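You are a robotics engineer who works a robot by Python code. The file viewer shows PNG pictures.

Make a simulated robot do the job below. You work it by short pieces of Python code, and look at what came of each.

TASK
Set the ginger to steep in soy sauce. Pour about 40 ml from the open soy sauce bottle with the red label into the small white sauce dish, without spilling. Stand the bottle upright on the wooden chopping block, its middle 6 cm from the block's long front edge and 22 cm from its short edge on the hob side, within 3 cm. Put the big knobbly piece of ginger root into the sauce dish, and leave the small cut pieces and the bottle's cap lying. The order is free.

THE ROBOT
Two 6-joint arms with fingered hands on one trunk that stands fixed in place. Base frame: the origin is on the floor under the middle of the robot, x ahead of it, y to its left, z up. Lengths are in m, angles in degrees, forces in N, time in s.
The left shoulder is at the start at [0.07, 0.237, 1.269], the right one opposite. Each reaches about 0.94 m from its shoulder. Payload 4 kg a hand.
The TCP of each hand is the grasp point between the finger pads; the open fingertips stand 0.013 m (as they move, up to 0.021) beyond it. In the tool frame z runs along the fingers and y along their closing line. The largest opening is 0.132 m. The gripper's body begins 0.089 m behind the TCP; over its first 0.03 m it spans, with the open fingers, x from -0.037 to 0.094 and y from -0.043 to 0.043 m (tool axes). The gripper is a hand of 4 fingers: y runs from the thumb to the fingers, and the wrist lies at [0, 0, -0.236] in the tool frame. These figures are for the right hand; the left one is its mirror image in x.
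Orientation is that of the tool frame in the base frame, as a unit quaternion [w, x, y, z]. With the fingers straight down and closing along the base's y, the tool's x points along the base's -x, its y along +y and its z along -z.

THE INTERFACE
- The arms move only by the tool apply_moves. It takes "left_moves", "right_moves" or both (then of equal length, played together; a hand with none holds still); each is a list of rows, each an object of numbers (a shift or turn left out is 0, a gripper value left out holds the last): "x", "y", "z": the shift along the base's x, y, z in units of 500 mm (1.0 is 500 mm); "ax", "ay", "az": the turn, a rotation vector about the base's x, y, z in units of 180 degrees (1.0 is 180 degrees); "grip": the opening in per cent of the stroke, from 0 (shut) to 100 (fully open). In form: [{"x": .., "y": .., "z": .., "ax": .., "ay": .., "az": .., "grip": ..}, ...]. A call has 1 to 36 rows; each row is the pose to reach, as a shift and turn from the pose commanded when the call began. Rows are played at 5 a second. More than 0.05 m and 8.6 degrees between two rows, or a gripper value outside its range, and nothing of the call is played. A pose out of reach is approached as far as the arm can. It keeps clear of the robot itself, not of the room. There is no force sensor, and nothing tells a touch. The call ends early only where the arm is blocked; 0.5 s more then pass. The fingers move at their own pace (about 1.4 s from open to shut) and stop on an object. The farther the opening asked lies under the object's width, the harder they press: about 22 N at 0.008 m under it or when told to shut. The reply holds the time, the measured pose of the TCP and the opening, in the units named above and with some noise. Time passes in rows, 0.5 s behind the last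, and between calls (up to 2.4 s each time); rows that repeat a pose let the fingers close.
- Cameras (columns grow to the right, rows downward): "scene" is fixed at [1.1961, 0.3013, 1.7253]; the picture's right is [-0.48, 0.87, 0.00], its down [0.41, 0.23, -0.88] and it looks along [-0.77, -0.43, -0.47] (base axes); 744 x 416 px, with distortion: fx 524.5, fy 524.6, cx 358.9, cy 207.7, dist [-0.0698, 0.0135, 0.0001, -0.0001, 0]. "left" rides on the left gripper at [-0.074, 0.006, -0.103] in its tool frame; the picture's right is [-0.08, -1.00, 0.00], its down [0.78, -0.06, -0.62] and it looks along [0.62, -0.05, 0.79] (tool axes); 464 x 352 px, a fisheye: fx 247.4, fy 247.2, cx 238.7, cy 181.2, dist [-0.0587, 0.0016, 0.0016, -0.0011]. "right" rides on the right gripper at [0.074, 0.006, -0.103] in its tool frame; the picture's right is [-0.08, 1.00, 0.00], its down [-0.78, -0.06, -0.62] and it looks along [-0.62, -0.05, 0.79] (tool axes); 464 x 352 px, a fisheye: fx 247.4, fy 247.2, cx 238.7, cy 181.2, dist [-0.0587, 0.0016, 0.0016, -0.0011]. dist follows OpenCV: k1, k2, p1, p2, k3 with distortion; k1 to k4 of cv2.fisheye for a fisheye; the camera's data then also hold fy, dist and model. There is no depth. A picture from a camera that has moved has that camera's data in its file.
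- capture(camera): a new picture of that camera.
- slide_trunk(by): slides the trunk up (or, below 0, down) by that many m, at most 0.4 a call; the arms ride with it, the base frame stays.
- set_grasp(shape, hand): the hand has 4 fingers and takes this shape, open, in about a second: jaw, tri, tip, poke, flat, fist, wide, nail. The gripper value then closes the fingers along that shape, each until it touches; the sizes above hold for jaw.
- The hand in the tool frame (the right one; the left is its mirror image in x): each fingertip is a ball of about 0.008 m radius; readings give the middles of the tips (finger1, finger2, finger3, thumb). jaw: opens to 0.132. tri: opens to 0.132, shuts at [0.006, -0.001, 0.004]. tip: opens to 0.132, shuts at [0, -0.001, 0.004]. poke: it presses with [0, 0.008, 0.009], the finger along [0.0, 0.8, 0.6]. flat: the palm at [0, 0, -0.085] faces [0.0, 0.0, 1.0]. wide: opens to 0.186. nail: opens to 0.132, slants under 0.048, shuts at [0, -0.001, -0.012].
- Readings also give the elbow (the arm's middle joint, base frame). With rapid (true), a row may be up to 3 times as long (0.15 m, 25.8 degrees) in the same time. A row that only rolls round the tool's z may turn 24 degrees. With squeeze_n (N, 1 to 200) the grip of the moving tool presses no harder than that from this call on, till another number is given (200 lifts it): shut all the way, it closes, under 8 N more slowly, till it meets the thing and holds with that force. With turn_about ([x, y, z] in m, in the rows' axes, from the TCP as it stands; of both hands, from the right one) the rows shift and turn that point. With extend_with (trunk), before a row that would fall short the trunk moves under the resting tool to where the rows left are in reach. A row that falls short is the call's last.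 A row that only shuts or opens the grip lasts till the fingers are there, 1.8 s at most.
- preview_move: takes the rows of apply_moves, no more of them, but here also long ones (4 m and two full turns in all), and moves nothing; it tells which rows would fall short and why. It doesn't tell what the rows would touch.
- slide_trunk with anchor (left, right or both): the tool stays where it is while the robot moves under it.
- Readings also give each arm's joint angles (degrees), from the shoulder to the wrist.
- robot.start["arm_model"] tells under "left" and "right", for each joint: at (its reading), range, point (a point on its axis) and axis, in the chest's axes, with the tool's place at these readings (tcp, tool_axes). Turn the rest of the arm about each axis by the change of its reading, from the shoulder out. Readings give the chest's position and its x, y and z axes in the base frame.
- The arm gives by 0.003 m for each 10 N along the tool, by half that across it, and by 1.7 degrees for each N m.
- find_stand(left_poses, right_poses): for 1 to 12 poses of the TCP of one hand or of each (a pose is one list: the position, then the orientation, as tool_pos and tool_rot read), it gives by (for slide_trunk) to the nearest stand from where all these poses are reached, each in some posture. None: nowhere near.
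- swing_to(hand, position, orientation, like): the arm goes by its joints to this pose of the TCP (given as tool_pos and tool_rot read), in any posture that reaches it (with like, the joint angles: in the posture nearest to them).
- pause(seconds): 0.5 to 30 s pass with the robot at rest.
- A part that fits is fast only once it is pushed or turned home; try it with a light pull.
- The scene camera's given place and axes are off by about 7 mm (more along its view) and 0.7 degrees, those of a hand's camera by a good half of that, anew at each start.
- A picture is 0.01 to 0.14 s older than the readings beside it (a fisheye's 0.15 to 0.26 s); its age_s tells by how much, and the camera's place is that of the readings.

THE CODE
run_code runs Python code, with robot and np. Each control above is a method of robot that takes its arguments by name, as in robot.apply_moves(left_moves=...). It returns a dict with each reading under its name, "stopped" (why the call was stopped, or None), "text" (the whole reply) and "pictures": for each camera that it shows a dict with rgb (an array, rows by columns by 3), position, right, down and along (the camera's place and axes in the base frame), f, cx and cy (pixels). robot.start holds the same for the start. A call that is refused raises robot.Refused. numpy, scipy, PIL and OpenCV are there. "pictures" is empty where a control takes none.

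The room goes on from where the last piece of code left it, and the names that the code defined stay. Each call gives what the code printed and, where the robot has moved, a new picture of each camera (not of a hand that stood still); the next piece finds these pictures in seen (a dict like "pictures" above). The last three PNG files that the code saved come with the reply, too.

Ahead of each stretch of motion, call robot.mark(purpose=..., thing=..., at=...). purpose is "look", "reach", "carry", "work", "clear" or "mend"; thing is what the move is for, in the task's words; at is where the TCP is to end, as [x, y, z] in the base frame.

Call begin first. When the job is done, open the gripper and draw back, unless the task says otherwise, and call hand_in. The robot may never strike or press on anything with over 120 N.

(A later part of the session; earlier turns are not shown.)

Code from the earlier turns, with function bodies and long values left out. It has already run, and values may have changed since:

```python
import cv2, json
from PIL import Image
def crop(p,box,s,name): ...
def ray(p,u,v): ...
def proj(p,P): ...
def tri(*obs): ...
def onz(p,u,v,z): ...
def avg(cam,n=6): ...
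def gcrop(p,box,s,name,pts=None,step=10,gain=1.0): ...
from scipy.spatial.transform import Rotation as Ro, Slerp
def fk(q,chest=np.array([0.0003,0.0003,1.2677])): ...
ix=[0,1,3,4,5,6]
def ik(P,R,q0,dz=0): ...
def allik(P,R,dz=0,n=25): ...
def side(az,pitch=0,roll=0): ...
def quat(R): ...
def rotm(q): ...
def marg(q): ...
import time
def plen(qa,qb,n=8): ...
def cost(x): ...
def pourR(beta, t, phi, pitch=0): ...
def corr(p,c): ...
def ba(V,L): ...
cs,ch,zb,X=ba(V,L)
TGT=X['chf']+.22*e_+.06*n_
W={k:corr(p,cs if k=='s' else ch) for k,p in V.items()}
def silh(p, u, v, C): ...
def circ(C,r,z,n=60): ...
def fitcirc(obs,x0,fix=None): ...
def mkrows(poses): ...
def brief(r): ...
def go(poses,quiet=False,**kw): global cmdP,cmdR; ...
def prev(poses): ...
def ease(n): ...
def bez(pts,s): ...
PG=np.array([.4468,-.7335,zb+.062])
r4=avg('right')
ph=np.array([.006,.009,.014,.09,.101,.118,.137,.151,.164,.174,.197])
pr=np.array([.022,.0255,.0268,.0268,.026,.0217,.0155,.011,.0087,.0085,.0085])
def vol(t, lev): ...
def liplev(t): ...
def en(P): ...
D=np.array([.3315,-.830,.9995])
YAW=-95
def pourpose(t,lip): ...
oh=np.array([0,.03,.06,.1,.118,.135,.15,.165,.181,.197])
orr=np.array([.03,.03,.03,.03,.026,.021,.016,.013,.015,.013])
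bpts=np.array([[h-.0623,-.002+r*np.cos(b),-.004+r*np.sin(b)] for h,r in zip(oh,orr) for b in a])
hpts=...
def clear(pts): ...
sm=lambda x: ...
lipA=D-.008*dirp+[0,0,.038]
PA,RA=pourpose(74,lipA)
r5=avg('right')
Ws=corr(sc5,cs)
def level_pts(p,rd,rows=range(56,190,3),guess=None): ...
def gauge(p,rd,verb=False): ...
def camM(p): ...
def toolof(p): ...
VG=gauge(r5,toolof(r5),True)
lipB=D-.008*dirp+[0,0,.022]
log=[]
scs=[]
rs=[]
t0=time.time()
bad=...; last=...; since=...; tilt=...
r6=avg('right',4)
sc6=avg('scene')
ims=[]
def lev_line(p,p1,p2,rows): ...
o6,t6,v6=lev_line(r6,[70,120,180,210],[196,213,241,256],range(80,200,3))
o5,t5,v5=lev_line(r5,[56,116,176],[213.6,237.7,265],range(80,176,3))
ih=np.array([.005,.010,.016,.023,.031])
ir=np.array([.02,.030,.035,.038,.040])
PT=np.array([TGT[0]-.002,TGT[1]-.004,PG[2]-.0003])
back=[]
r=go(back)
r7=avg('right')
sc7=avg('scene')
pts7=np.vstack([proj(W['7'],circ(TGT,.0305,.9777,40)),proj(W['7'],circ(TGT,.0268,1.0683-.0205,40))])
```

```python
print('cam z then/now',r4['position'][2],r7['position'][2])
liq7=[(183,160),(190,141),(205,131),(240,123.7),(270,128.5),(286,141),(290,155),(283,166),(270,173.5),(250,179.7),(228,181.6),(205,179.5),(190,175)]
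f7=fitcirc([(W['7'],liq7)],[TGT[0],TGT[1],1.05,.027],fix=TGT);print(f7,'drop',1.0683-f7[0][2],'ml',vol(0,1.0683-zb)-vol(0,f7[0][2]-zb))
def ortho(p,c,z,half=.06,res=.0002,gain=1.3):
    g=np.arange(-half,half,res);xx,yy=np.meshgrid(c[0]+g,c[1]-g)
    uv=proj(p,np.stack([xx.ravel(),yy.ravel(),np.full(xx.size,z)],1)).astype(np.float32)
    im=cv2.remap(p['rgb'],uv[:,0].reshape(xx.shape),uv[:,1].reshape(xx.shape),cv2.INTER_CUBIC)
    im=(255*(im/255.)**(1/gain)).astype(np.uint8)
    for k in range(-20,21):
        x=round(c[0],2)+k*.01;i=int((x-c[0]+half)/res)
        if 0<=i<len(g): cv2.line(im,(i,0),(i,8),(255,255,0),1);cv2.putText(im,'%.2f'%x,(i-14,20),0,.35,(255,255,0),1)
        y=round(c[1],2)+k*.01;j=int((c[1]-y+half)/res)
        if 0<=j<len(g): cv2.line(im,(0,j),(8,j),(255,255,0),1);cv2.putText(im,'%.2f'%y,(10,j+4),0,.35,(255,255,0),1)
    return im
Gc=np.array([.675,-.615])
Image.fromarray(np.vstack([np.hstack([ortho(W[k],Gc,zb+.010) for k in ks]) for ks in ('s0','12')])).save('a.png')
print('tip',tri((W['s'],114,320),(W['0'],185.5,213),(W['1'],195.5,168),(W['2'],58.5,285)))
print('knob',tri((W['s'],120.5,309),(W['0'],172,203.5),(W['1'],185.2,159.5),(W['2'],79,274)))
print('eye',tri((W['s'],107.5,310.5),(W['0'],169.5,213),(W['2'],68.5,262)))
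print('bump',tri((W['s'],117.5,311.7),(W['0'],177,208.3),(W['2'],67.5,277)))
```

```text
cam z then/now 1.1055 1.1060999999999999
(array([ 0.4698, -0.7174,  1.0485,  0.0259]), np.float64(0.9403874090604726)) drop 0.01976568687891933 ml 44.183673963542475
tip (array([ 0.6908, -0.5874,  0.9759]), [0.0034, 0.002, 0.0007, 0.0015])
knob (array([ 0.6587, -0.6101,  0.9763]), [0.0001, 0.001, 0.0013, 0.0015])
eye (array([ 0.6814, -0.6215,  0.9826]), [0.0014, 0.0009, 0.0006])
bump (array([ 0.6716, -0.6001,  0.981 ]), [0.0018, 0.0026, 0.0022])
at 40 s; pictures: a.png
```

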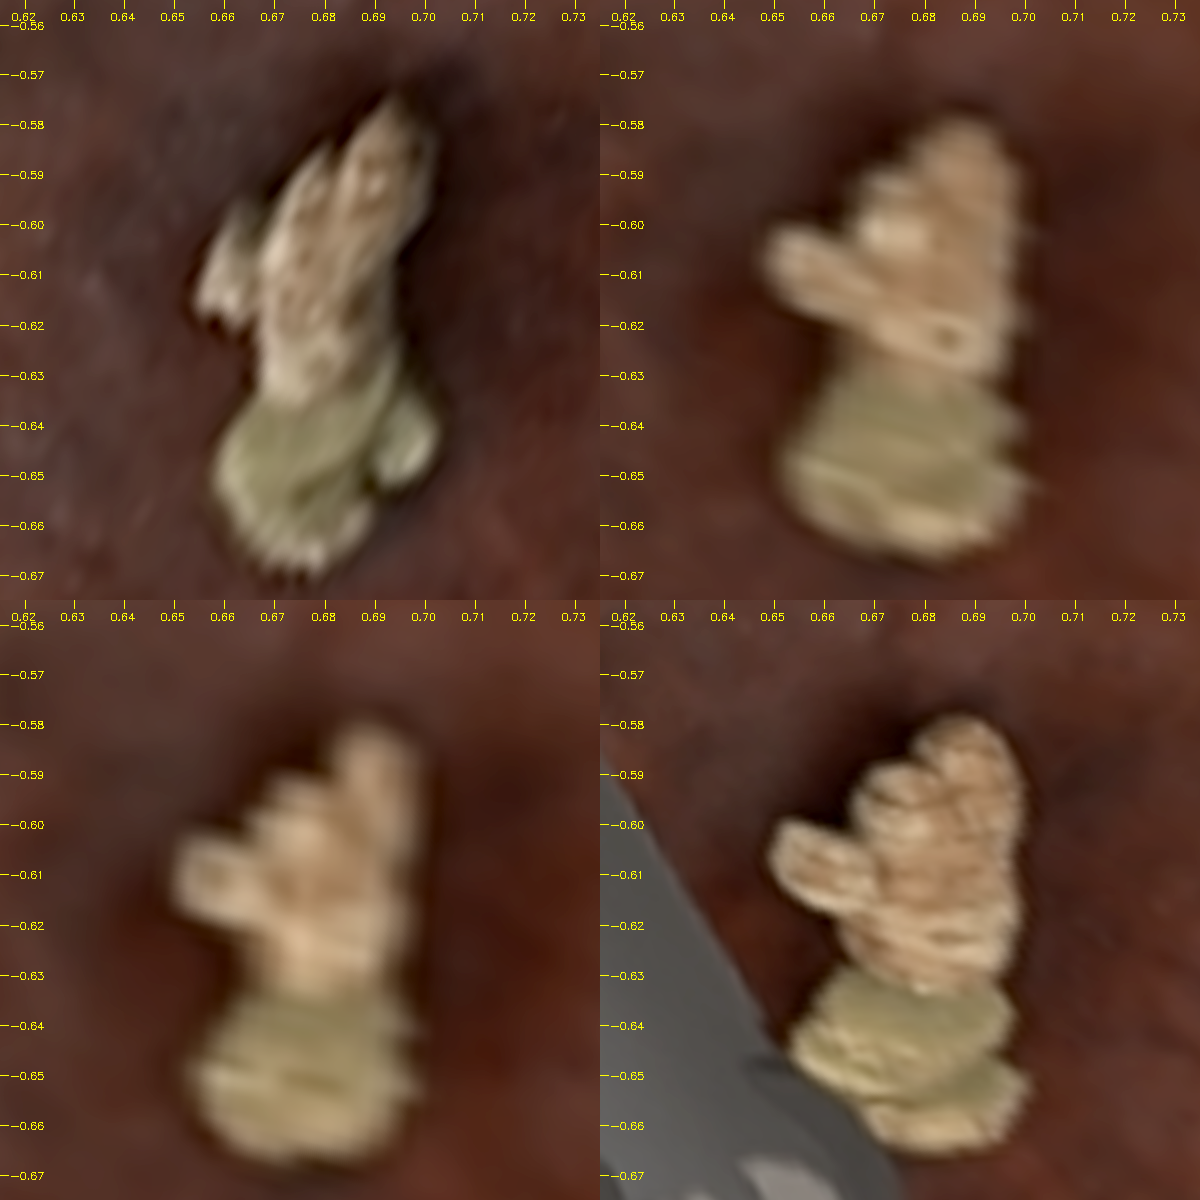

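```python
def pinchR(paz,tau,sig=0,flip=False):
    # closing line along azimuth paz (fingers on the -x side unless flip); wrist leans tau toward paz+90, sig toward paz+180
    R=side(paz-90,90-tau)
    if flip: R=R@Ro.from_euler('z',180,degrees=True).as_matrix()
    a=np.radians(paz+90);return Ro.from_rotvec(-np.radians(sig)*np.array([np.cos(a),np.sin(a),0])).as_matrix()@R
print(pinchR(0,30,5))
PGi=np.array([.680,-.603,zb+.013])
for dz in (0.10,0.03,-0.05):
  for paz,tau,sig in ((-10,20,6),(-10,35,5),(0,30,4),(-20,10,8)):
    for flip in (False,True):
        sols=allik(PGi,pinchR(paz,tau,sig,flip),dz,n=14)
        print(dz,paz,tau,sig,flip,[q[ix].round().astype(int).tolist() for q in sols if marg(q)>4])
```

```text
[[-0.0436 -0.9962  0.0755]
 [-0.866  -0.     -0.5   ]
 [ 0.4981 -0.0872 -0.8627]]
0.1 -10 20 6 False []
0.1 -10 20 6 True [[55, 26, 36, -4, -85, -9]]
0.1 -10 35 5 False [[54, 21, 35, 157, 83, -3]]
0.1 -10 35 5 True [[54, 21, 35, -23, -83, -3]]
0.1 0 30 4 False [[49, 24, 45, -12, -84, 164]]
0.1 0 30 4 True [[49, 24, 45, -13, -84, -16]]
0.1 -20 10 8 False []
0.1 -20 10 8 True [[58, 28, 31, 5, -84, -3]]
0.03 -10 20 6 False []
0.03 -10 20 6 True [[57, 27, 45, -4, -94, -11]]
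0.03 -10 35 5 False [[55, 22, 45, 158, 93, -8]]
0.03 -10 35 5 True [[55, 22, 45, -22, -93, -8]]
0.03 0 30 4 False [[51, 25, 53, -12, -93, 161]]
0.03 0 30 4 True [[51, 25, 53, -12, -93, -19]]
0.03 -20 10 8 False []
0.03 -20 10 8 True [[59, 30, 40, 5, -94, -4]]
-0.05 -10 20 6 False [[62, 28, 48, -6, -103, 166]]
-0.05 -10 20 6 True [[62, 28, 48, -6, -103, -14]]
-0.05 -10 35 5 False [[60, 23, 50, -23, -101, 166], [60, 23, 50, 157, 101, -14]]
-0.05 -10 35 5 True [[60, 23, 50, 157, 101, 166], [60, 23, 50, -23, -101, -14]]
-0.05 0 30 4 False [[57, 26, 56, -13, -101, 157]]
-0.05 0 30 4 True [[57, 26, 56, -13, -101, -23]]
-0.05 -20 10 8 False []
-0.05 -20 10 8 True [[65, 30, 44, 3, -103, -5]]
at 40 s; pictures: none, as the robot has not moved
```

```python
dz=.181
for paz,tau,sig in ((-10,20,6),(-10,25,8),(-10,30,6),(-15,25,10),(0,30,5),(-20,15,12),(-10,20,12)):
    R=pinchR(paz,tau,sig,True);o=[]
    for d_ in (.181,.14,.10):
        q,e=ik(PGi,R,[55,26,0,36,-4,-85,-9],d_);o.append((q[ix].round().astype(int).tolist(),round(e,3)))
    print(paz,tau,sig,o)
print('dish')
for d_ in (.181,.10):
  for paz in (-10,-30,-50,-70):
    R=pinchR(paz,20,6,True);q,e=ik(np.array([D[0],D[1],zb+.035]),R,[20,60,0,50,-4,-85,-9],d_);q2,e2=ik(np.array([D[0],D[1],zb+.12]),R,q,d_);print(d_,paz,q[ix].round(),round(e,3),q2[ix].round(),round(e2,3))
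```

```text
-10 20 6 [([62, 24, 10, -9, -64, -6], np.float64(0.021)), ([57, 25, 27, -6, -77, -8], np.float64(0.0)), ([55, 26, 36, -4, -85, -9], np.float64(0.0))]
-10 25 8 [([58, 22, 17, -13, -66, -2], np.float64(0.0)), ([52, 24, 34, -10, -78, -5], np.float64(0.0)), ([52, 25, 42, -9, -85, -6], np.float64(0.0))]
-10 30 6 [([61, 20, 10, -21, -64, 2], np.float64(0.02)), ([55, 21, 28, -18, -76, -2], np.float64(0.0)), ([53, 22, 38, -16, -84, -5], np.float64(0.0))]
-15 25 10 [([61, 22, 12, -15, -64, 5], np.float64(0.0)), ([53, 23, 33, -11, -78, 1], np.float64(0.0)), ([52, 24, 41, -10, -85, -1], np.float64(0.0))]
0 30 5 [([51, 22, 28, -15, -69, -10], np.float64(0.0)), ([49, 23, 40, -13, -78, -13], np.float64(0.0)), ([48, 24, 47, -12, -84, -15], np.float64(0.0))]
-20 15 12 [([56, 25, 21, -1, -68, 2], np.float64(0.0)), ([52, 27, 35, 1, -78, 2], np.float64(0.0)), ([51, 28, 42, 2, -85, 1], np.float64(0.0))]
-10 20 12 [([49, 25, 33, -3, -70, -5], np.float64(0.0)), ([47, 26, 42, -1, -78, -5], np.float64(0.0)), ([48, 27, 48, 0, -84, -6], np.float64(0.0))]
dish
0.181 -10 [-42.  90.  69.  82. -43.   2.] 0.003 [-26.  90.  65.  82. -63.  -7.] 0.156
0.181 -30 [-13.  73.  64.  58. -68.  13.] 0.0 [-25.  90.  67.  78. -67.  15.] 0.071
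0.181 -50 [  3.  65.  56.  46. -81.  23.] 0.0 [-10.  81.  65.  65. -81.  30.] 0.0
0.181 -70 [ 19.  60.  43.  35. -88.  33.] 0.0 [ 13.  69.  54.  46. -96.  37.] 0.0
0.1 -10 [-27.  90.  65.  82. -62.  -6.] 0.151 [-11.  90.  62.  78. -79. -13.] 0.229
0.1 -30 [-26.  90.  67.  78. -66.  16.] 0.066 [-11.  90.  65.  74. -83.   9.] 0.143
0.1 -50 [ -9.  80.  65.  64. -82.  29.] 0.0 [-11.  90.  65.  74. -86.  28.] 0.049
0.1 -70 [ 13.  69.  54.  46. -96.  37.] 0.0 [  12.   77.   59.   53. -102.   39.] 0.0
at 40 s; pictures: none, as the robot has not moved
```

```python
for paz,tau,sig in ((-18,20,4),(-18,25,4),(-18,25,3),(-15,25,3),(-15,30,3)):
    R=pinchR(paz,tau,sig,True);o=[]
    for d_ in (.10,.06,.02):
        q,e=ik(PGi,R,[55,26,0,36,-4,-85,-9],d_);o.append((q[ix].round().astype(int).tolist(),round(float(e),3)))
    print(paz,tau,sig,o)
tipH=np.array([[x,y,z] for x in(-.035,0,.035) for y,z in[(.11,0),(.08,-.04),(.06,-.09),(.045,-.14),(.045,-.2),(-.045,-.1),(-.045,-.2)]]+[[0,-.08,.01],[0,.08,.01],[0,0,.025],[0,-.075,-.04]]+[[.1,y,z] for y in(-.025,.03) for z in(-.085,-.125)]+[[x,y,-.236] for x in(-.05,.05) for y in(-.05,.05)])
def bclear(pts):
    rd=np.hypot(*(pts-TGT)[:,:2].T);h=pts[:,2]-zb
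    return round(float(np.hypot(np.maximum(rd-np.interp(h,oh,orr),0),np.maximum(h-.197,0)).min()),3)
Rg=pinchR(-18,22,4,True)
Pb=np.array([.475,-.585,1.10]);qa,e=ik(Pb,side(-90),[1,24,0,85,114,88,4],.181)
Pgp=PGi-Rg[:,2]*.07+[0,0,.13];qb,e=ik(Pgp,Rg,[55,26,0,36,-4,-85,-9],.181);print(qa.round(),qb.round(),e,Pgp,plen(qa,qb))
for s in np.linspace(0,1,11):
    p,R,pts=fk(qa*(1-s)+qb*s);p=p+[0,0,.181];print(round(s,1),p.round(3),R[:,2].round(2),R[:,0].round(2),bclear(tipH@R.T+p),clear(tipH@R.T+p)[0])
```

```text
-18 20 4 [([68, 24, 14, -11, -78, -2], 0.0), ([63, 25, 28, -9, -89, -4], 0.0), ([64, 26, 34, -9, -94, -5], 0.0)]
-18 25 4 [([69, 22, 10, -18, -76, 2], 0.0), ([63, 23, 28, -14, -88, -2], 0.0), ([63, 24, 34, -14, -94, -4], 0.0)]
-18 25 3 [([69, 22, 10, -17, -77, 1], 0.012), ([65, 23, 24, -15, -87, -2], 0.0), ([65, 24, 31, -15, -93, -4], 0.0)]
-15 25 3 [([65, 23, 17, -16, -79, -2], 0.0), ([62, 23, 30, -14, -89, -5], 0.0), ([63, 24, 35, -14, -94, -7], 0.0)]
-15 30 3 [([66, 21, 15, -22, -78, 0], 0.0), ([62, 22, 30, -20, -88, -3], 0.0), ([62, 22, 36, -19, -94, -6], 0.0)]
[  5.  16.   0.  88. 106.  89.  -3.] [  63.   23.    0.   41.  -12. -101.   -5.] 6.431065193302325e-13 [ 0.6838 -0.5767  1.1762] (np.float64(0.7784954620632445), 3.6638311086999806)
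0.0 [ 0.475 -0.585  1.1  ] [ 0. -1.  0.] [-0. -0.  1.] 0.086 0.119
0.1 [ 0.576 -0.581  1.171] [ 0.29 -0.93  0.23] [-0.01  0.23  0.97] 0.083 0.145
0.2 [ 0.669 -0.551  1.229] [ 0.54 -0.75  0.39] [-0.02  0.45  0.89] 0.144 0.154
0.3 [ 0.749 -0.506  1.262] [ 0.76 -0.5   0.42] [-0.01  0.64  0.77] 0.257 0.152
0.4 [ 0.813 -0.464  1.264] [ 0.91 -0.26  0.32] [0.01 0.79 0.61] 0.259 0.162
0.5 [ 0.857 -0.439  1.24 ] [ 0.99 -0.09  0.09] [0.05 0.9  0.44] 0.273 0.185
0.6 [ 0.875 -0.439  1.201] [ 0.98 -0.03 -0.21] [0.09 0.96 0.26] 0.287 0.191
0.7 [ 0.865 -0.464  1.164] [ 0.86 -0.08 -0.51] [0.14 0.99 0.08] 0.277 0.14
0.8 [ 0.826 -0.505  1.142] [ 0.63 -0.19 -0.76] [ 0.19  0.98 -0.08] 0.284 0.114
0.9 [ 0.762 -0.547  1.145] [ 0.31 -0.31 -0.9 ] [ 0.25  0.94 -0.24] 0.266 0.138
1.0 [ 0.684 -0.577  1.176] [-0.05 -0.38 -0.92] [ 0.31  0.87 -0.37] 0.199 0.185
at 40 s; pictures: none, as the robot has not moved
```

```python
robot.mark(purpose="clear",thing="soy sauce bottle",at=Pb.tolist())
poses=[(PT,side(-90),.092)]+[(bez([PT,PT+[0,.075,.005],Pb],s),side(-90),.092) for s in ease(8)]
r=go(poses)
r8=avg('right');sc8=avg('scene');W['8']=corr(r8,ch)
gcrop(r8,(190,20,370,240),5,'a.png',gain=1.2,pts=np.vstack([proj(W['8'],circ(TGT,.0305,.9777,30)),proj(W['8'],circ(TGT,.013,zb+.197,16)),proj(W['8'],circ(D,.0426,D[2],30))]))
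```

```text
t 43.2 stop None P [ 0.4744 -0.585   1.1003] err [-0.0006  0.      0.0003] rot err [ 0.23  0.   -0.  ] w 0.0917 q [5.1, 16.3, 0.0, 88.6, 106.5, 89.7, -3.7] chest 1.4492
at 43 s; pictures: scene, right, a.png
```

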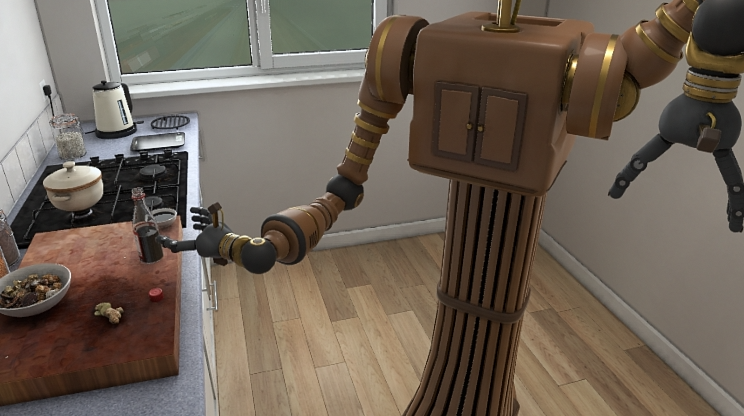

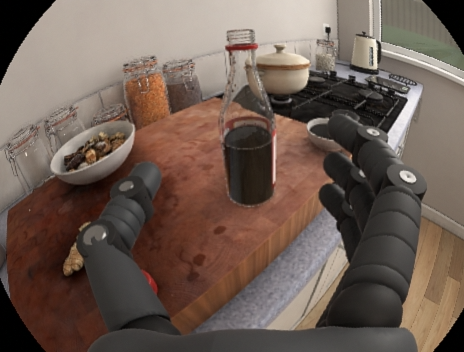

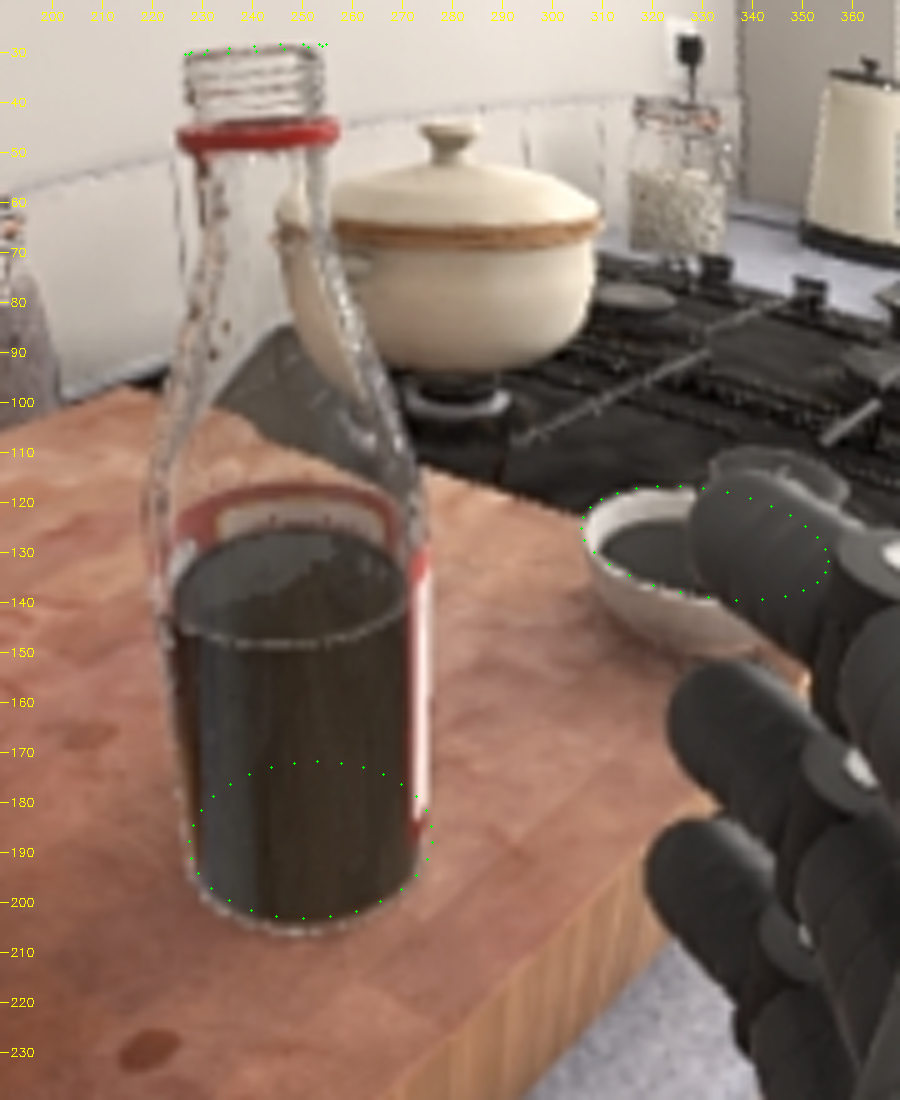

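```python
robot.mark(purpose="reach",thing="big piece of ginger root",at=PGi.tolist())
r=robot.swing_to(hand='right',position=Pgp.tolist(),orientation=quat(Rg),like=qb.tolist())
cmdP=Pgp.copy();cmdR=Rg.copy();brief(r)
r=robot.set_grasp(shape='tip',hand='right');brief(r);print(r['right_fingertips'])
r9=avg('right');sc9=avg('scene');W['9']=corr(r9,ch)
Image.fromarray(ortho(W['9'],Gc,zb+.010,res=.00012)).save('a.png')
```

```text
t 49.4 stop None P [ 0.684  -0.5772  1.1768] err [ 0.0002 -0.0005  0.0006] rot err [-0.18 -0.06 -0.29] w 0.0917 q [63.2, 23.2, 0.0, 41.5, -12.0, -101.4, -4.4] chest 1.4492
t 50.3 stop None P [ 0.684  -0.5772  1.1764] err [ 0.0002 -0.0005  0.0002] rot err [-0.18 -0.06 -0.29] w 0.1305 q [63.2, 23.2, 0.0, 41.6, -12.0, -101.4, -4.4] chest 1.4492
[[0.0225, 0.0975, -0.0082], [-0.0003, 0.0738, 0.005], [-0.0227, 0.0994, -0.0089], [-0.0003, -0.0734, 0.0042]]
at 50 s; pictures: scene, right, a.png
```

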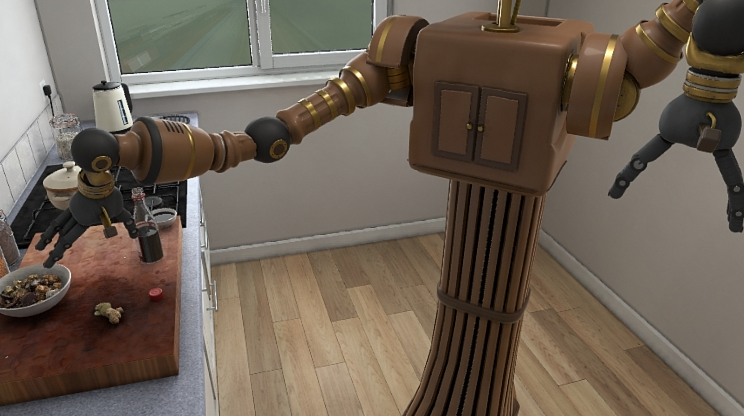

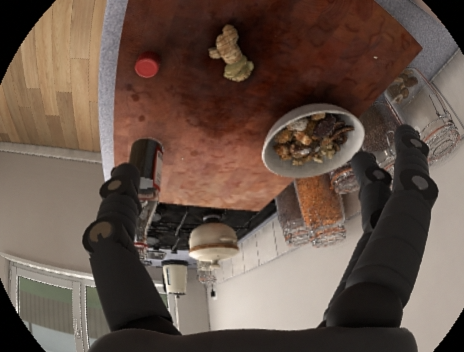

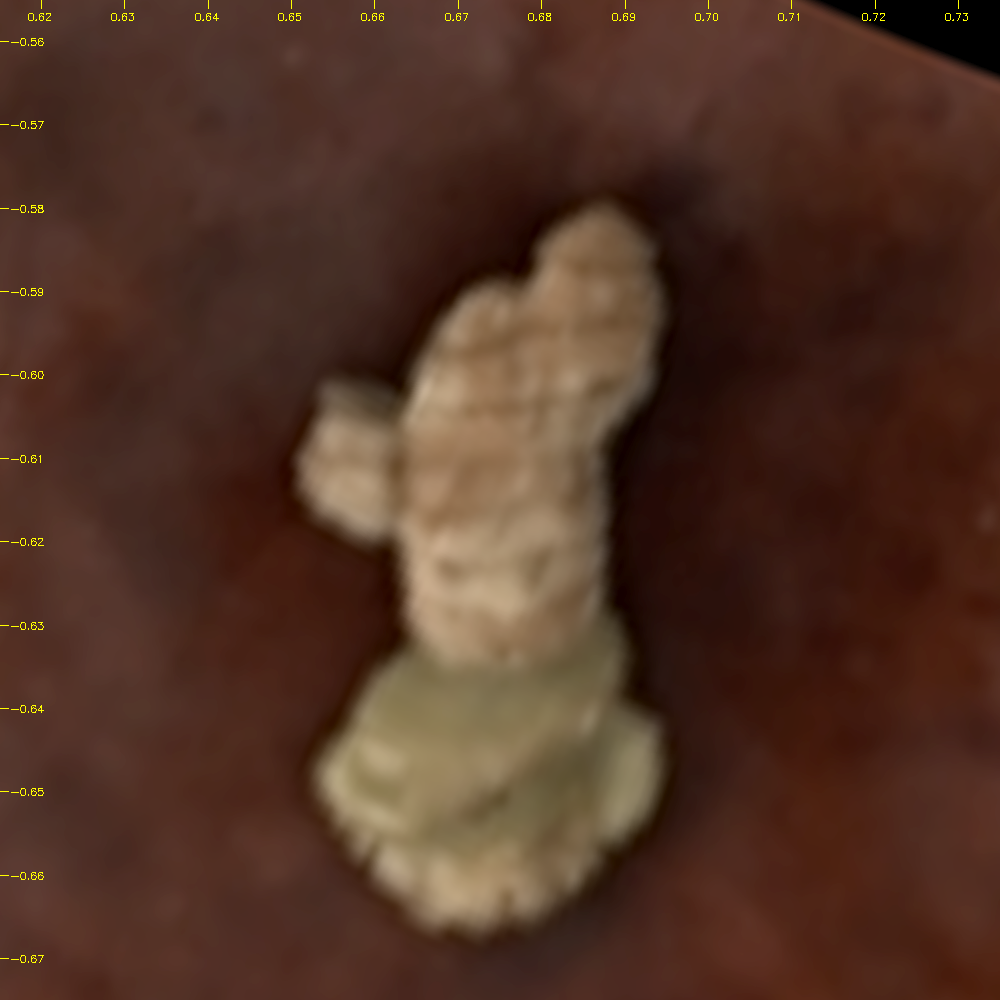

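```python
r=robot.slide_trunk(by=-0.13);cmdP=cmdP+[0,0,-.13];brief(r)
r10=avg('right');sc10=avg('scene');W['10']=corr(r10,ch)
Image.fromarray(np.hstack([ortho(W[k],Gc,zb+.010,res=.00016,half=.05) for k in('9','10')])).save('a.png')
gcrop(r10,(180,60,300,190),8,'b.png',gain=1.3)
```

```text
t 52.5 stop None P [ 0.6823 -0.5769  1.0477] err [-0.0015 -0.0002  0.0015] rot err [-0.11 -0.15 -0.28] w 0.132 q [63.1, 23.2, 0.0, 41.6, -12.0, -101.4, -4.4] chest 1.321
at 52 s; pictures: scene, right, left, a.png, b.png
```

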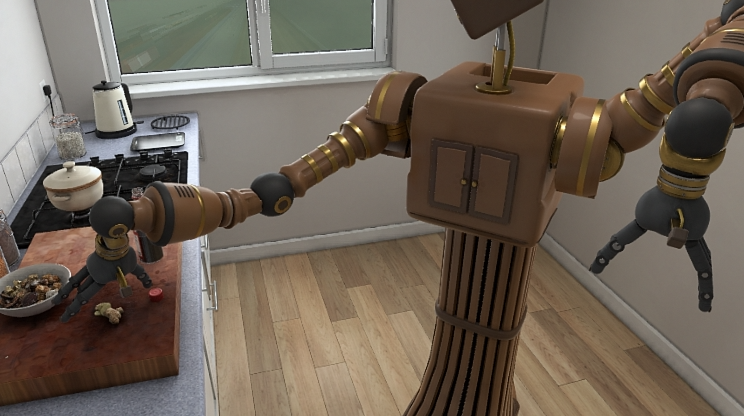

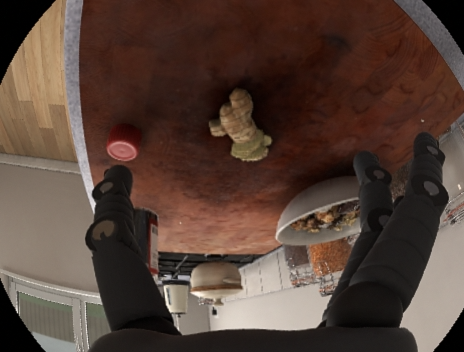

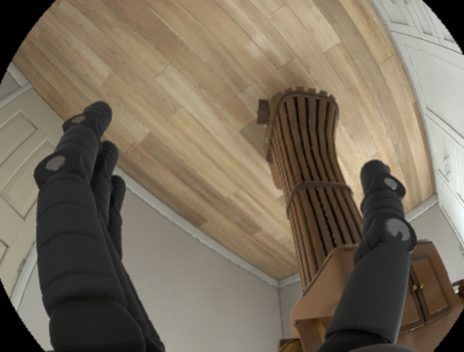

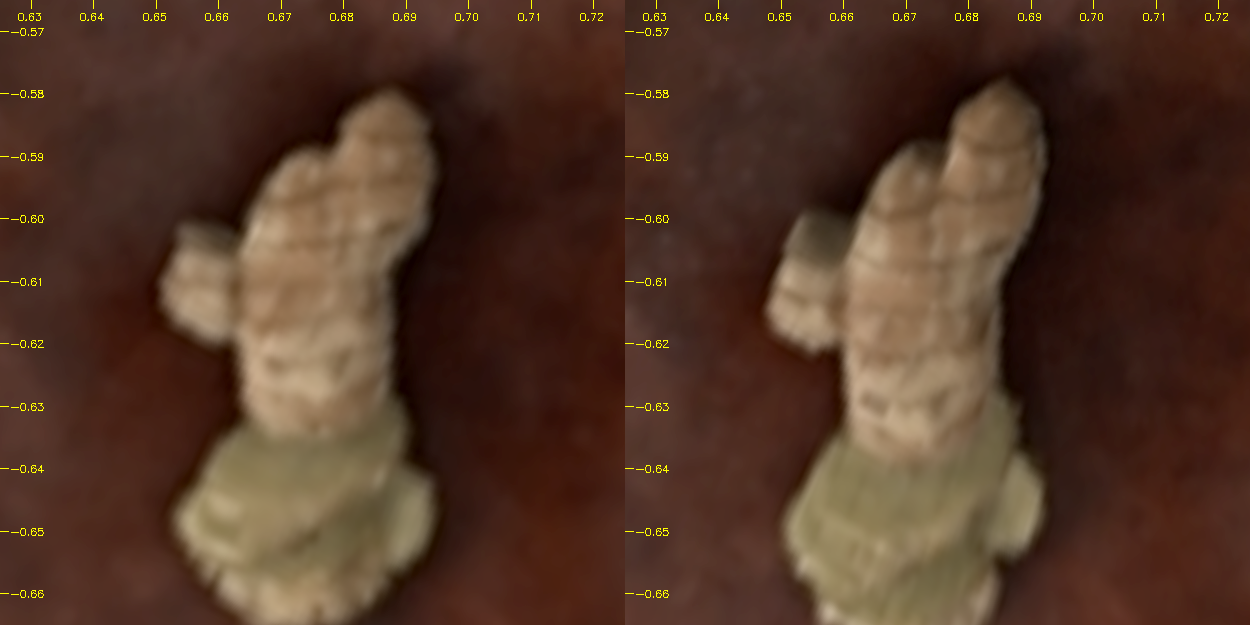

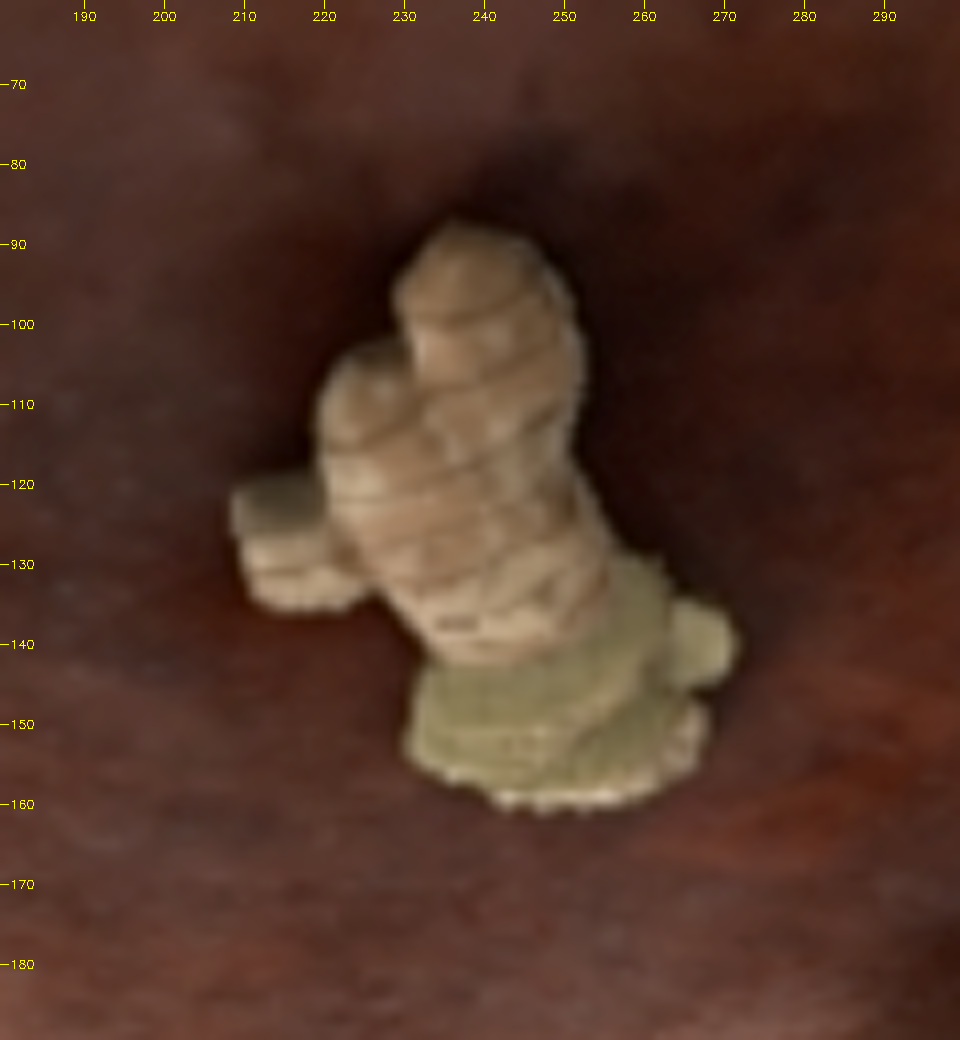

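```python
Rg2=pinchR(-22,22,4,True)
Cg=np.array([.6765,-.6022,zb+.0115]);PGi=Cg-Rg2@np.array([0,-.001,.0045]);print(PGi)
P0=cmdP.copy();sl=Slerp([0,1],Ro.from_matrix([cmdR,Rg2]))
poses=[(bez([P0,PGi-Rg2[:,2]*.04,PGi],s),sl(min(1,s*1.6)).as_matrix(),max(.046,.132-.086*(i+1)/5)) for i,s in enumerate(ease(9))]
pv=robot.preview_move(right_moves=mkrows(poses));print(pv['text'][:500])
if 'every row is in reach' in pv['text']:
    robot.mark(purpose="reach",thing="big piece of ginger root",at=PGi.tolist())
    r=go(poses);print(r['right_fingertips'])
    r11=avg('right');sc11=avg('scene');W['11']=corr(r11,ch)
    gcrop(r11,(160,100,320,240),7,'a.png',gain=1.4)
    gcrop(sc11,(70,275,150,340),12,'b.png',gain=1.4)
```

```text
[ 0.6778 -0.6009  0.9842]
every row is in reach
right fingertips at the last pose, as now bent (base frame): [[0.782, -0.615, 0.994], [0.746, -0.63, 0.985], [0.765, -0.654, 1.011], [0.608, -0.574, 0.975]]
t 54.8 stop None P [ 0.677  -0.6001  0.9877] err [-0.0008  0.0008  0.0035] rot err [-0.1   0.35 -0.07] w 0.0481 q [65.2, 24.1, 0.0, 26.9, -12.4, -90.5, 0.5] chest 1.321
[[0.0225, 0.1033, -0.0125], [-0.0001, 0.0299, 0.0045], [-0.0227, 0.1026, -0.0122], [-0.0006, -0.0347, 0.004]]
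at 55 s; pictures: scene, right, a.png, b.png
```

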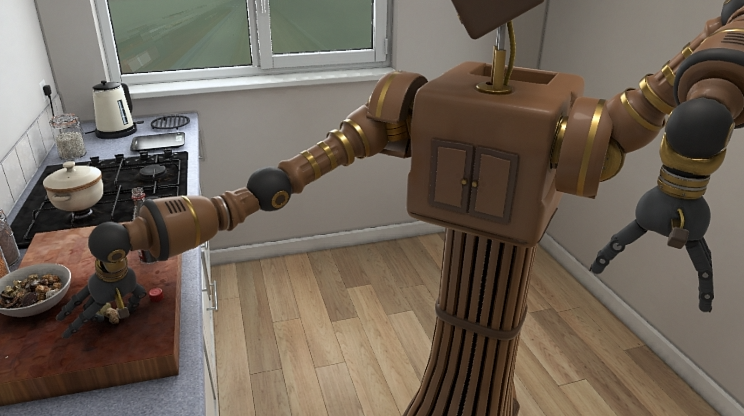

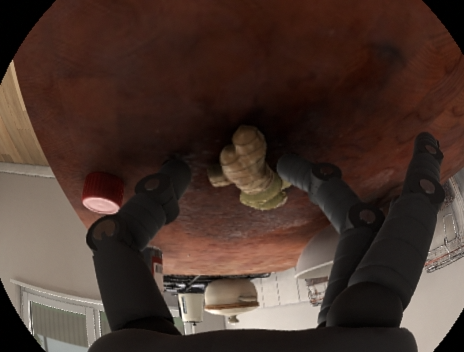

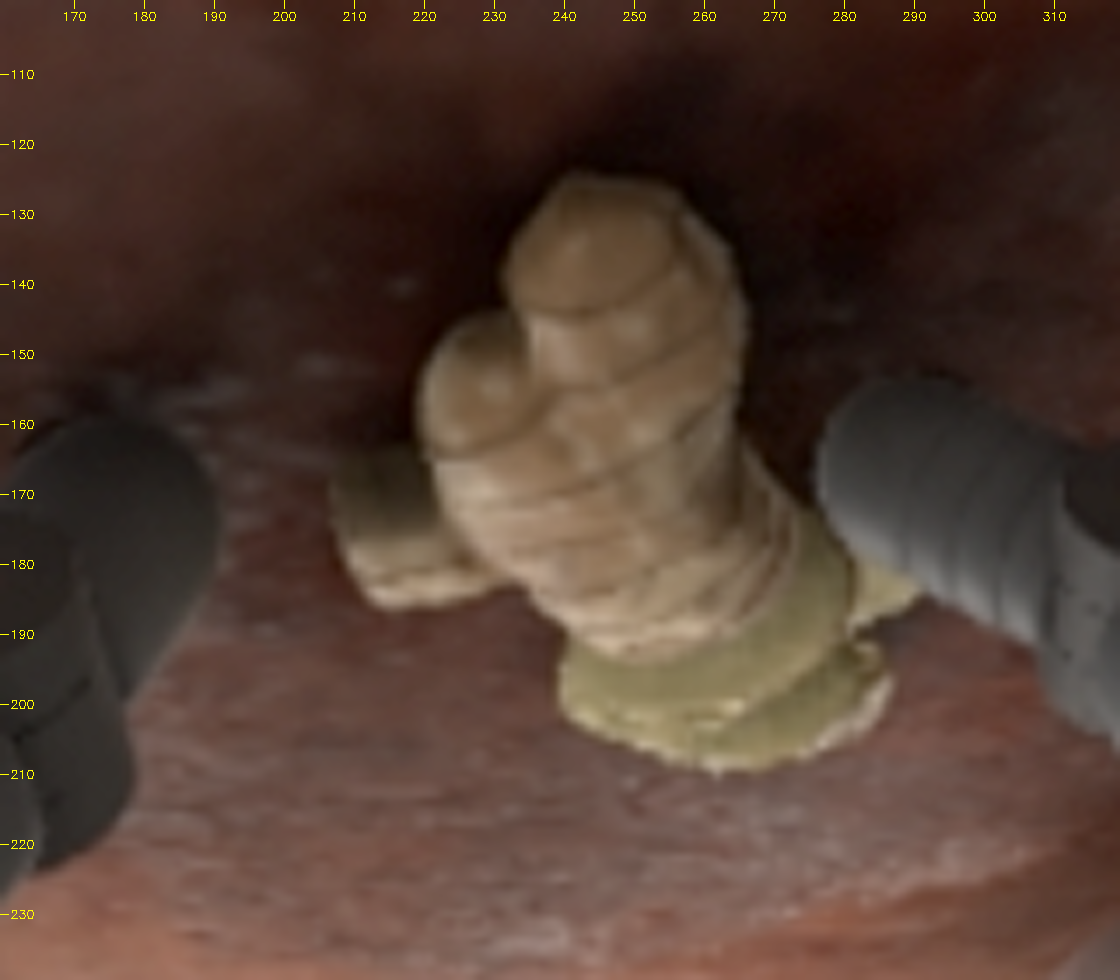

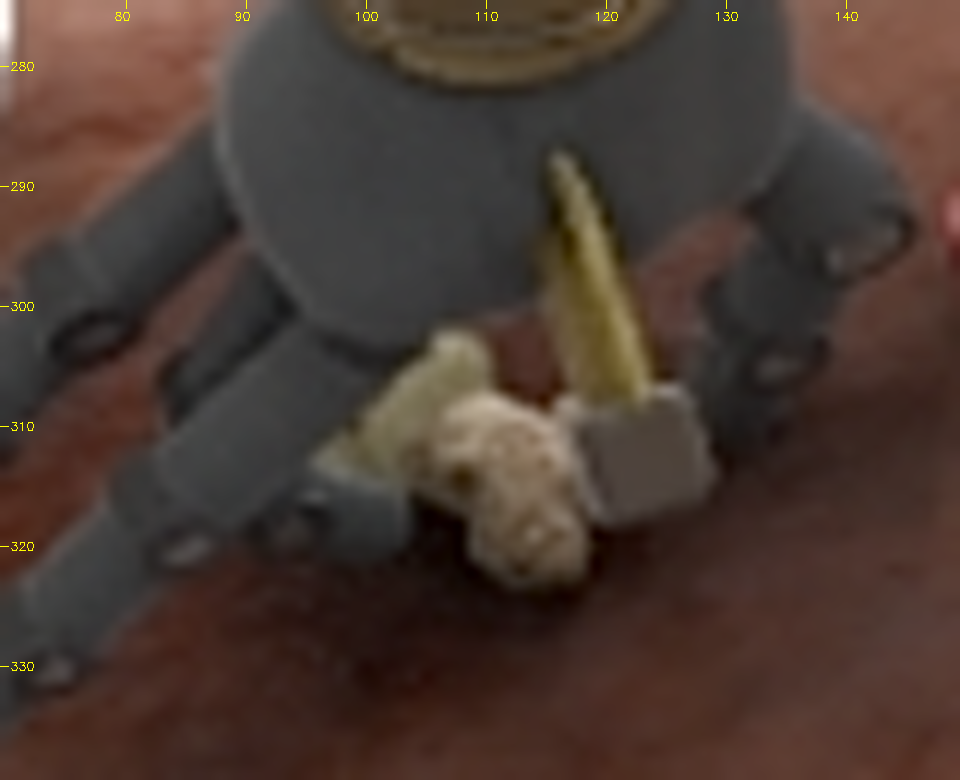

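```python
tl=toolof(r11);Pm,Rm=tl['right_tool_pos'],rotm(tl['right_tool_rot']);print(Pm)
tips=np.array(r['right_fingertips'])@Rm.T+Pm;print(tips-[0,0,zb],proj(W['11'],tips))
print('spot',tri((W['10'],227.5,108),(W['11'],229,155)))
print('crease',tri((W['10'],231,105.5),(W['11'],234.5,145.5)))
print('spot2',tri((W['10'],241.5,102),(W['11'],249.5,146.5)))
print('dark', tri((W['10'],248.3,124),(W['s'],108.3,314)))
ims=[]
for k in('9','11'):
    im=ortho(W[k],Gc,zb+.010,res=.00016,half=.05,gain=1.5)
    for t in tips[[1,3]]: cv2.circle(im,(int((t[0]-Gc[0]+.05)/.00016),int((Gc[1]-t[1]+.05)/.00016)),50,(0,255,0),1)
    ims.append(im)
Image.fromarray(np.hstack(ims)).save('a.png')
```

```text
[ 0.677  -0.6004  0.9879]
[[ 0.7819 -0.6157  0.0291]
 [ 0.7041 -0.6135  0.0172]
 [ 0.7644 -0.6539  0.0458]
 [ 0.6443 -0.5893  0.0137]] [[427.6606 141.2875]
 [297.9255 162.3852]
 [404.3841 201.9094]
 [180.5895 171.157 ]]
spot (array([ 0.6741, -0.5897,  0.9832]), [0.0005, 0.0005])
crease (array([ 0.6735, -0.5998,  0.9702]), [0.0003, 0.0003])
spot2 (array([ 0.6856, -0.5888,  0.9834]), [0.0006, 0.0006])
dark (array([ 0.6767, -0.6324,  0.9656]), [0.0004, 0.0004])
at 55 s; pictures: a.png
```

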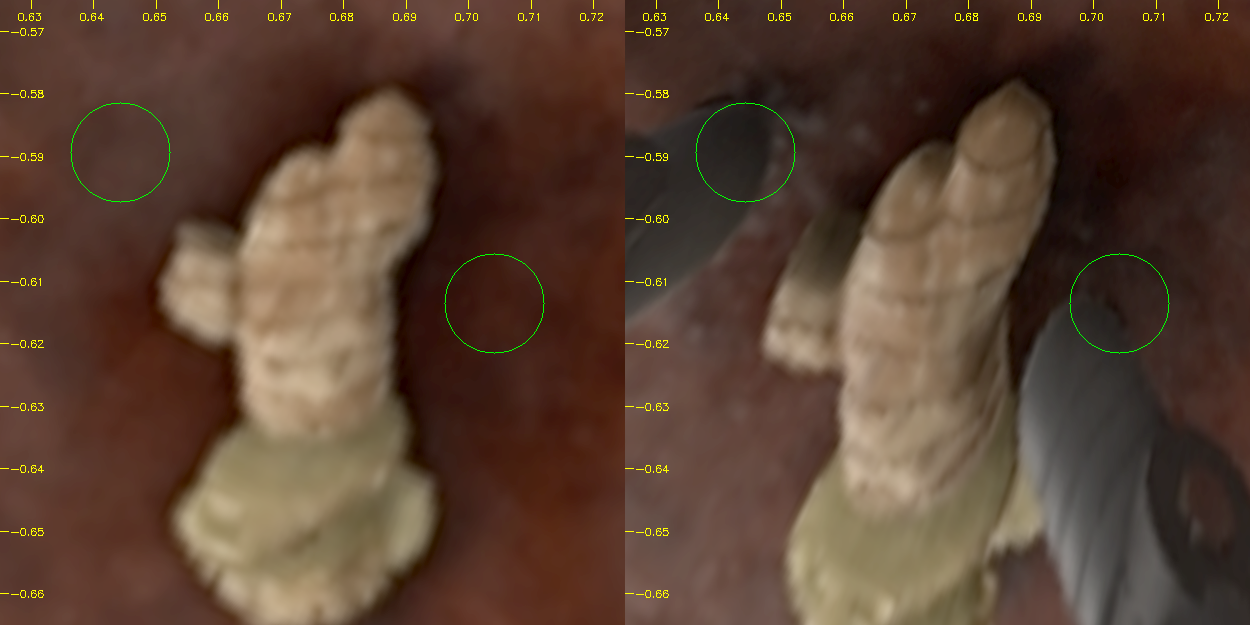

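```python
Pn=cmdP+Rg2[:,1]*.003+[0,0,-.004]
r=go([(Pn,Rg2,.040),(Pn,Rg2,.036),(Pn,Rg2,0.0)],squeeze_n=7);print(r['right_fingertips'])
r12=avg('right',3)
gcrop(r12,(160,100,320,240),7,'a.png',gain=1.4)
```

```text
t 56.4 stop None P [ 0.6799 -0.601   0.9848] err [-0.0007  0.001   0.0044] rot err [-0.1   0.35 -0.07] w 0.0258 q [67.3, 23.8, 0.0, 22.6, -13.3, -88.3, 0.9] chest 1.3199
[[0.0236, 0.0857, -0.0003], [-0.0002, 0.013, 0.0038], [-0.0232, 0.0849, 0.0015], [-0.0005, -0.0223, 0.0024]]
at 58 s; pictures: scene, right, a.png
```

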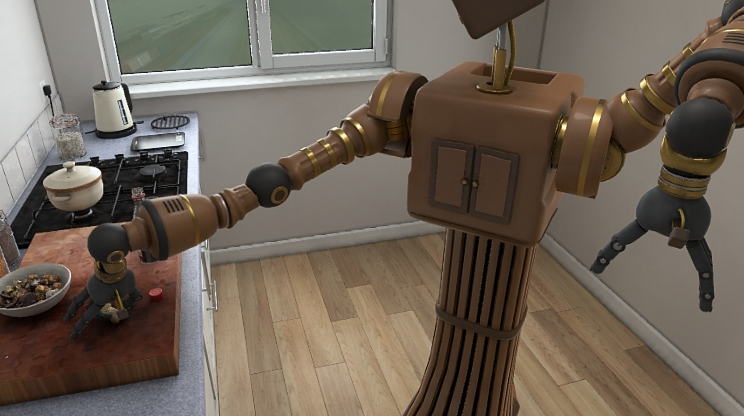

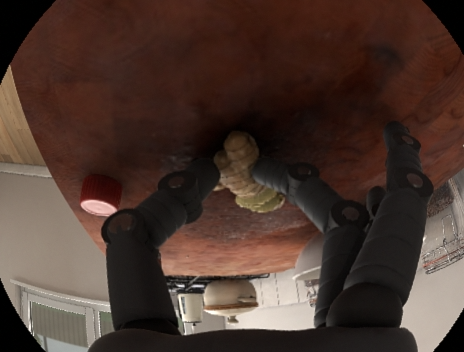

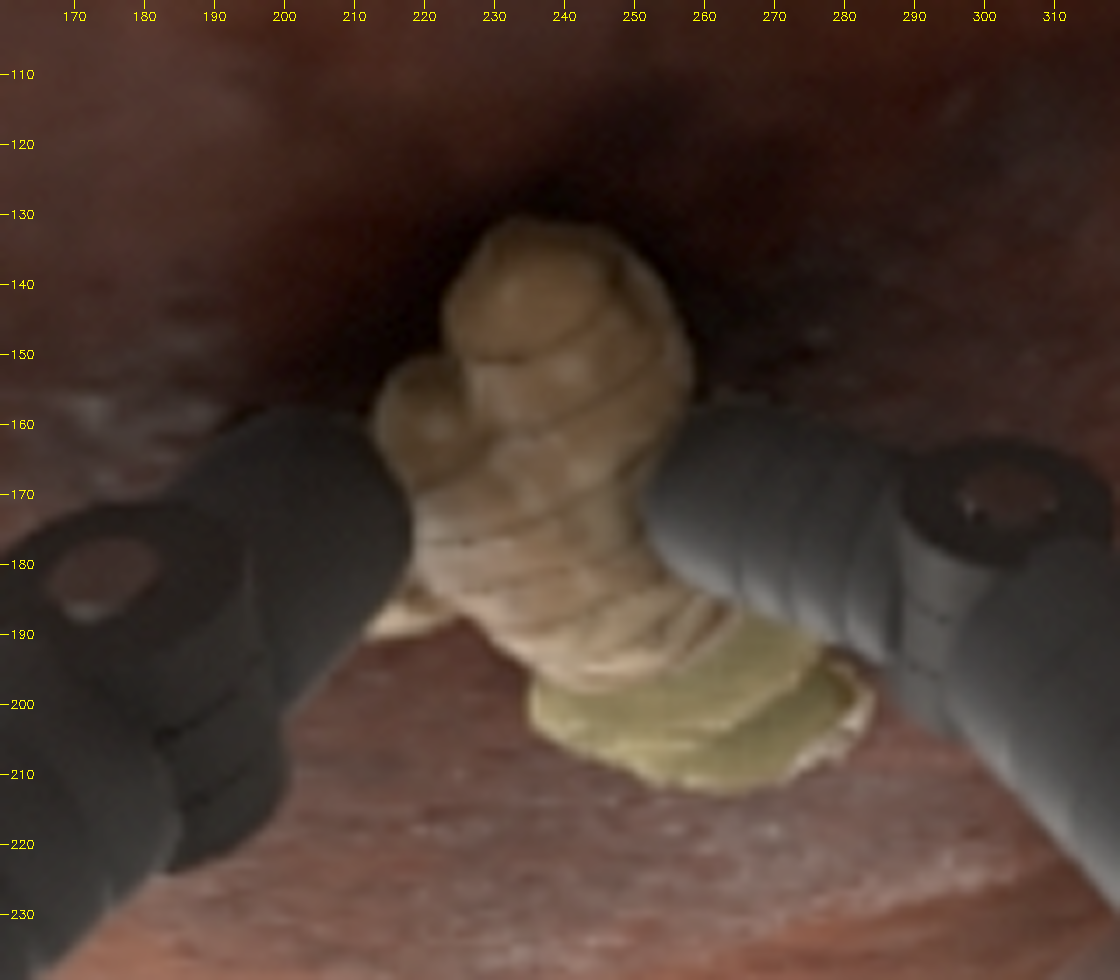

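```python
tipC=np.array([[x,y,z] for x in(-.033,.033) for y,z in[(.112,-.005),(.095,.008),(.08,-.04),(.06,-.09),(.045,-.14),(.045,-.2),(-.045,-.1),(-.045,-.2)]]+[[0,-.03,.013],[0,.03,.013],[-.03,0,.03],[.025,0,.01],[0,-.06,-.04]]+[[.1,y,z] for y in(-.025,.03) for z in(-.085,-.125)]+[[x,y,-.236] for x in(-.05,.05) for y in(-.05,.05)])
def armclear(q,dz):
    pts=fk(q)[2];E=pts[3]+[0,0,dz];Wr=pts[5]+[0,0,dz];return bclear(np.array([E+(Wr-E)*s for s in np.linspace(0,1,12)]))-.06
def carrypath(Pstart,paz,tau,sig,Pend,top,n=18):
    Re=pinchR(paz,tau,sig,True);sl=Slerp([0,1],Ro.from_matrix([Rg2,Re]))
    return [(bez([Pstart,[Pstart[0]-.03,Pstart[1]+.01,top],[.40,-.76,top+.02],[Pend[0],Pend[1],top-.08],Pend],s),sl(sm(s*1.15)).as_matrix()) for s in ease(n)]
for dz,Pst,top in ((.052,np.array([.68,-.59,1.02]),1.36),(.182,np.array([.68,-.59,1.15]),1.30)):
  for paz,tau in ((-70,20),(-85,20),(-100,20)):
    q=[65,24,0,27,-12,-90,0];o=[]
    for P,R in carrypath(Pst,paz,tau,2,np.array([D[0],D[1],zb+.08]),top):
        q,e=ik(P,R,q,dz);o.append((e,marg(q),q[1],bclear(tipC@R.T+P),armclear(q,dz)))
    o=np.array(o);R=pinchR(paz,tau,2,True);P=np.array([D[0],D[1],zb+.034]);q2,e2=ik(P,R,q,dz)
    print(dz,paz,tau,'err',o[:,0].max().round(3),'marg',o[:,1].min().round(),'q2max',o[:,2].max().round(),'hand',o[:,3].min(),'arm',o[:,4].min().round(3),'end',q2[ix].round(),round(e2,3),bclear(tipC@R.T+P),round(armclear(q2,dz),3))
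```

```text
0.052 -70 20 err 0.164 marg 0.0 q2max 59.0 hand 0.03 arm 0.078 end [ 72.  58.   2.  -5. -91.  14.] 0.137 0.018 0.046
0.052 -85 20 err 0.142 marg 0.0 q2max 59.0 hand 0.053 arm 0.082 end [ 72.  59.   2.  -4. -93.  27.] 0.071 0.047 0.051
0.052 -100 20 err 0.12 marg 0.0 q2max 60.0 hand 0.084 arm 0.089 end [ 72.  59.   2.  -1. -95.  41.] 0.011 0.073 0.059
0.182 -70 20 err 0.243 marg 0.0 q2max 70.0 hand 0.029 arm 0.077 end [ 28.  57.  33.  30. -88.  26.] 0.0 0.018 0.046
0.182 -85 20 err 0.213 marg 0.0 q2max 66.0 hand 0.053 arm 0.084 end [ 48.  55.  10.  16. -83.  32.] 0.02 0.047 0.053
0.182 -100 20 err 0.19 marg 0.0 q2max 62.0 hand 0.072 arm 0.093 end [ 47.  56.  10.  19. -85.  45.] 0.078 0.073 0.063
at 58 s; pictures: none, as the robot has not moved
```

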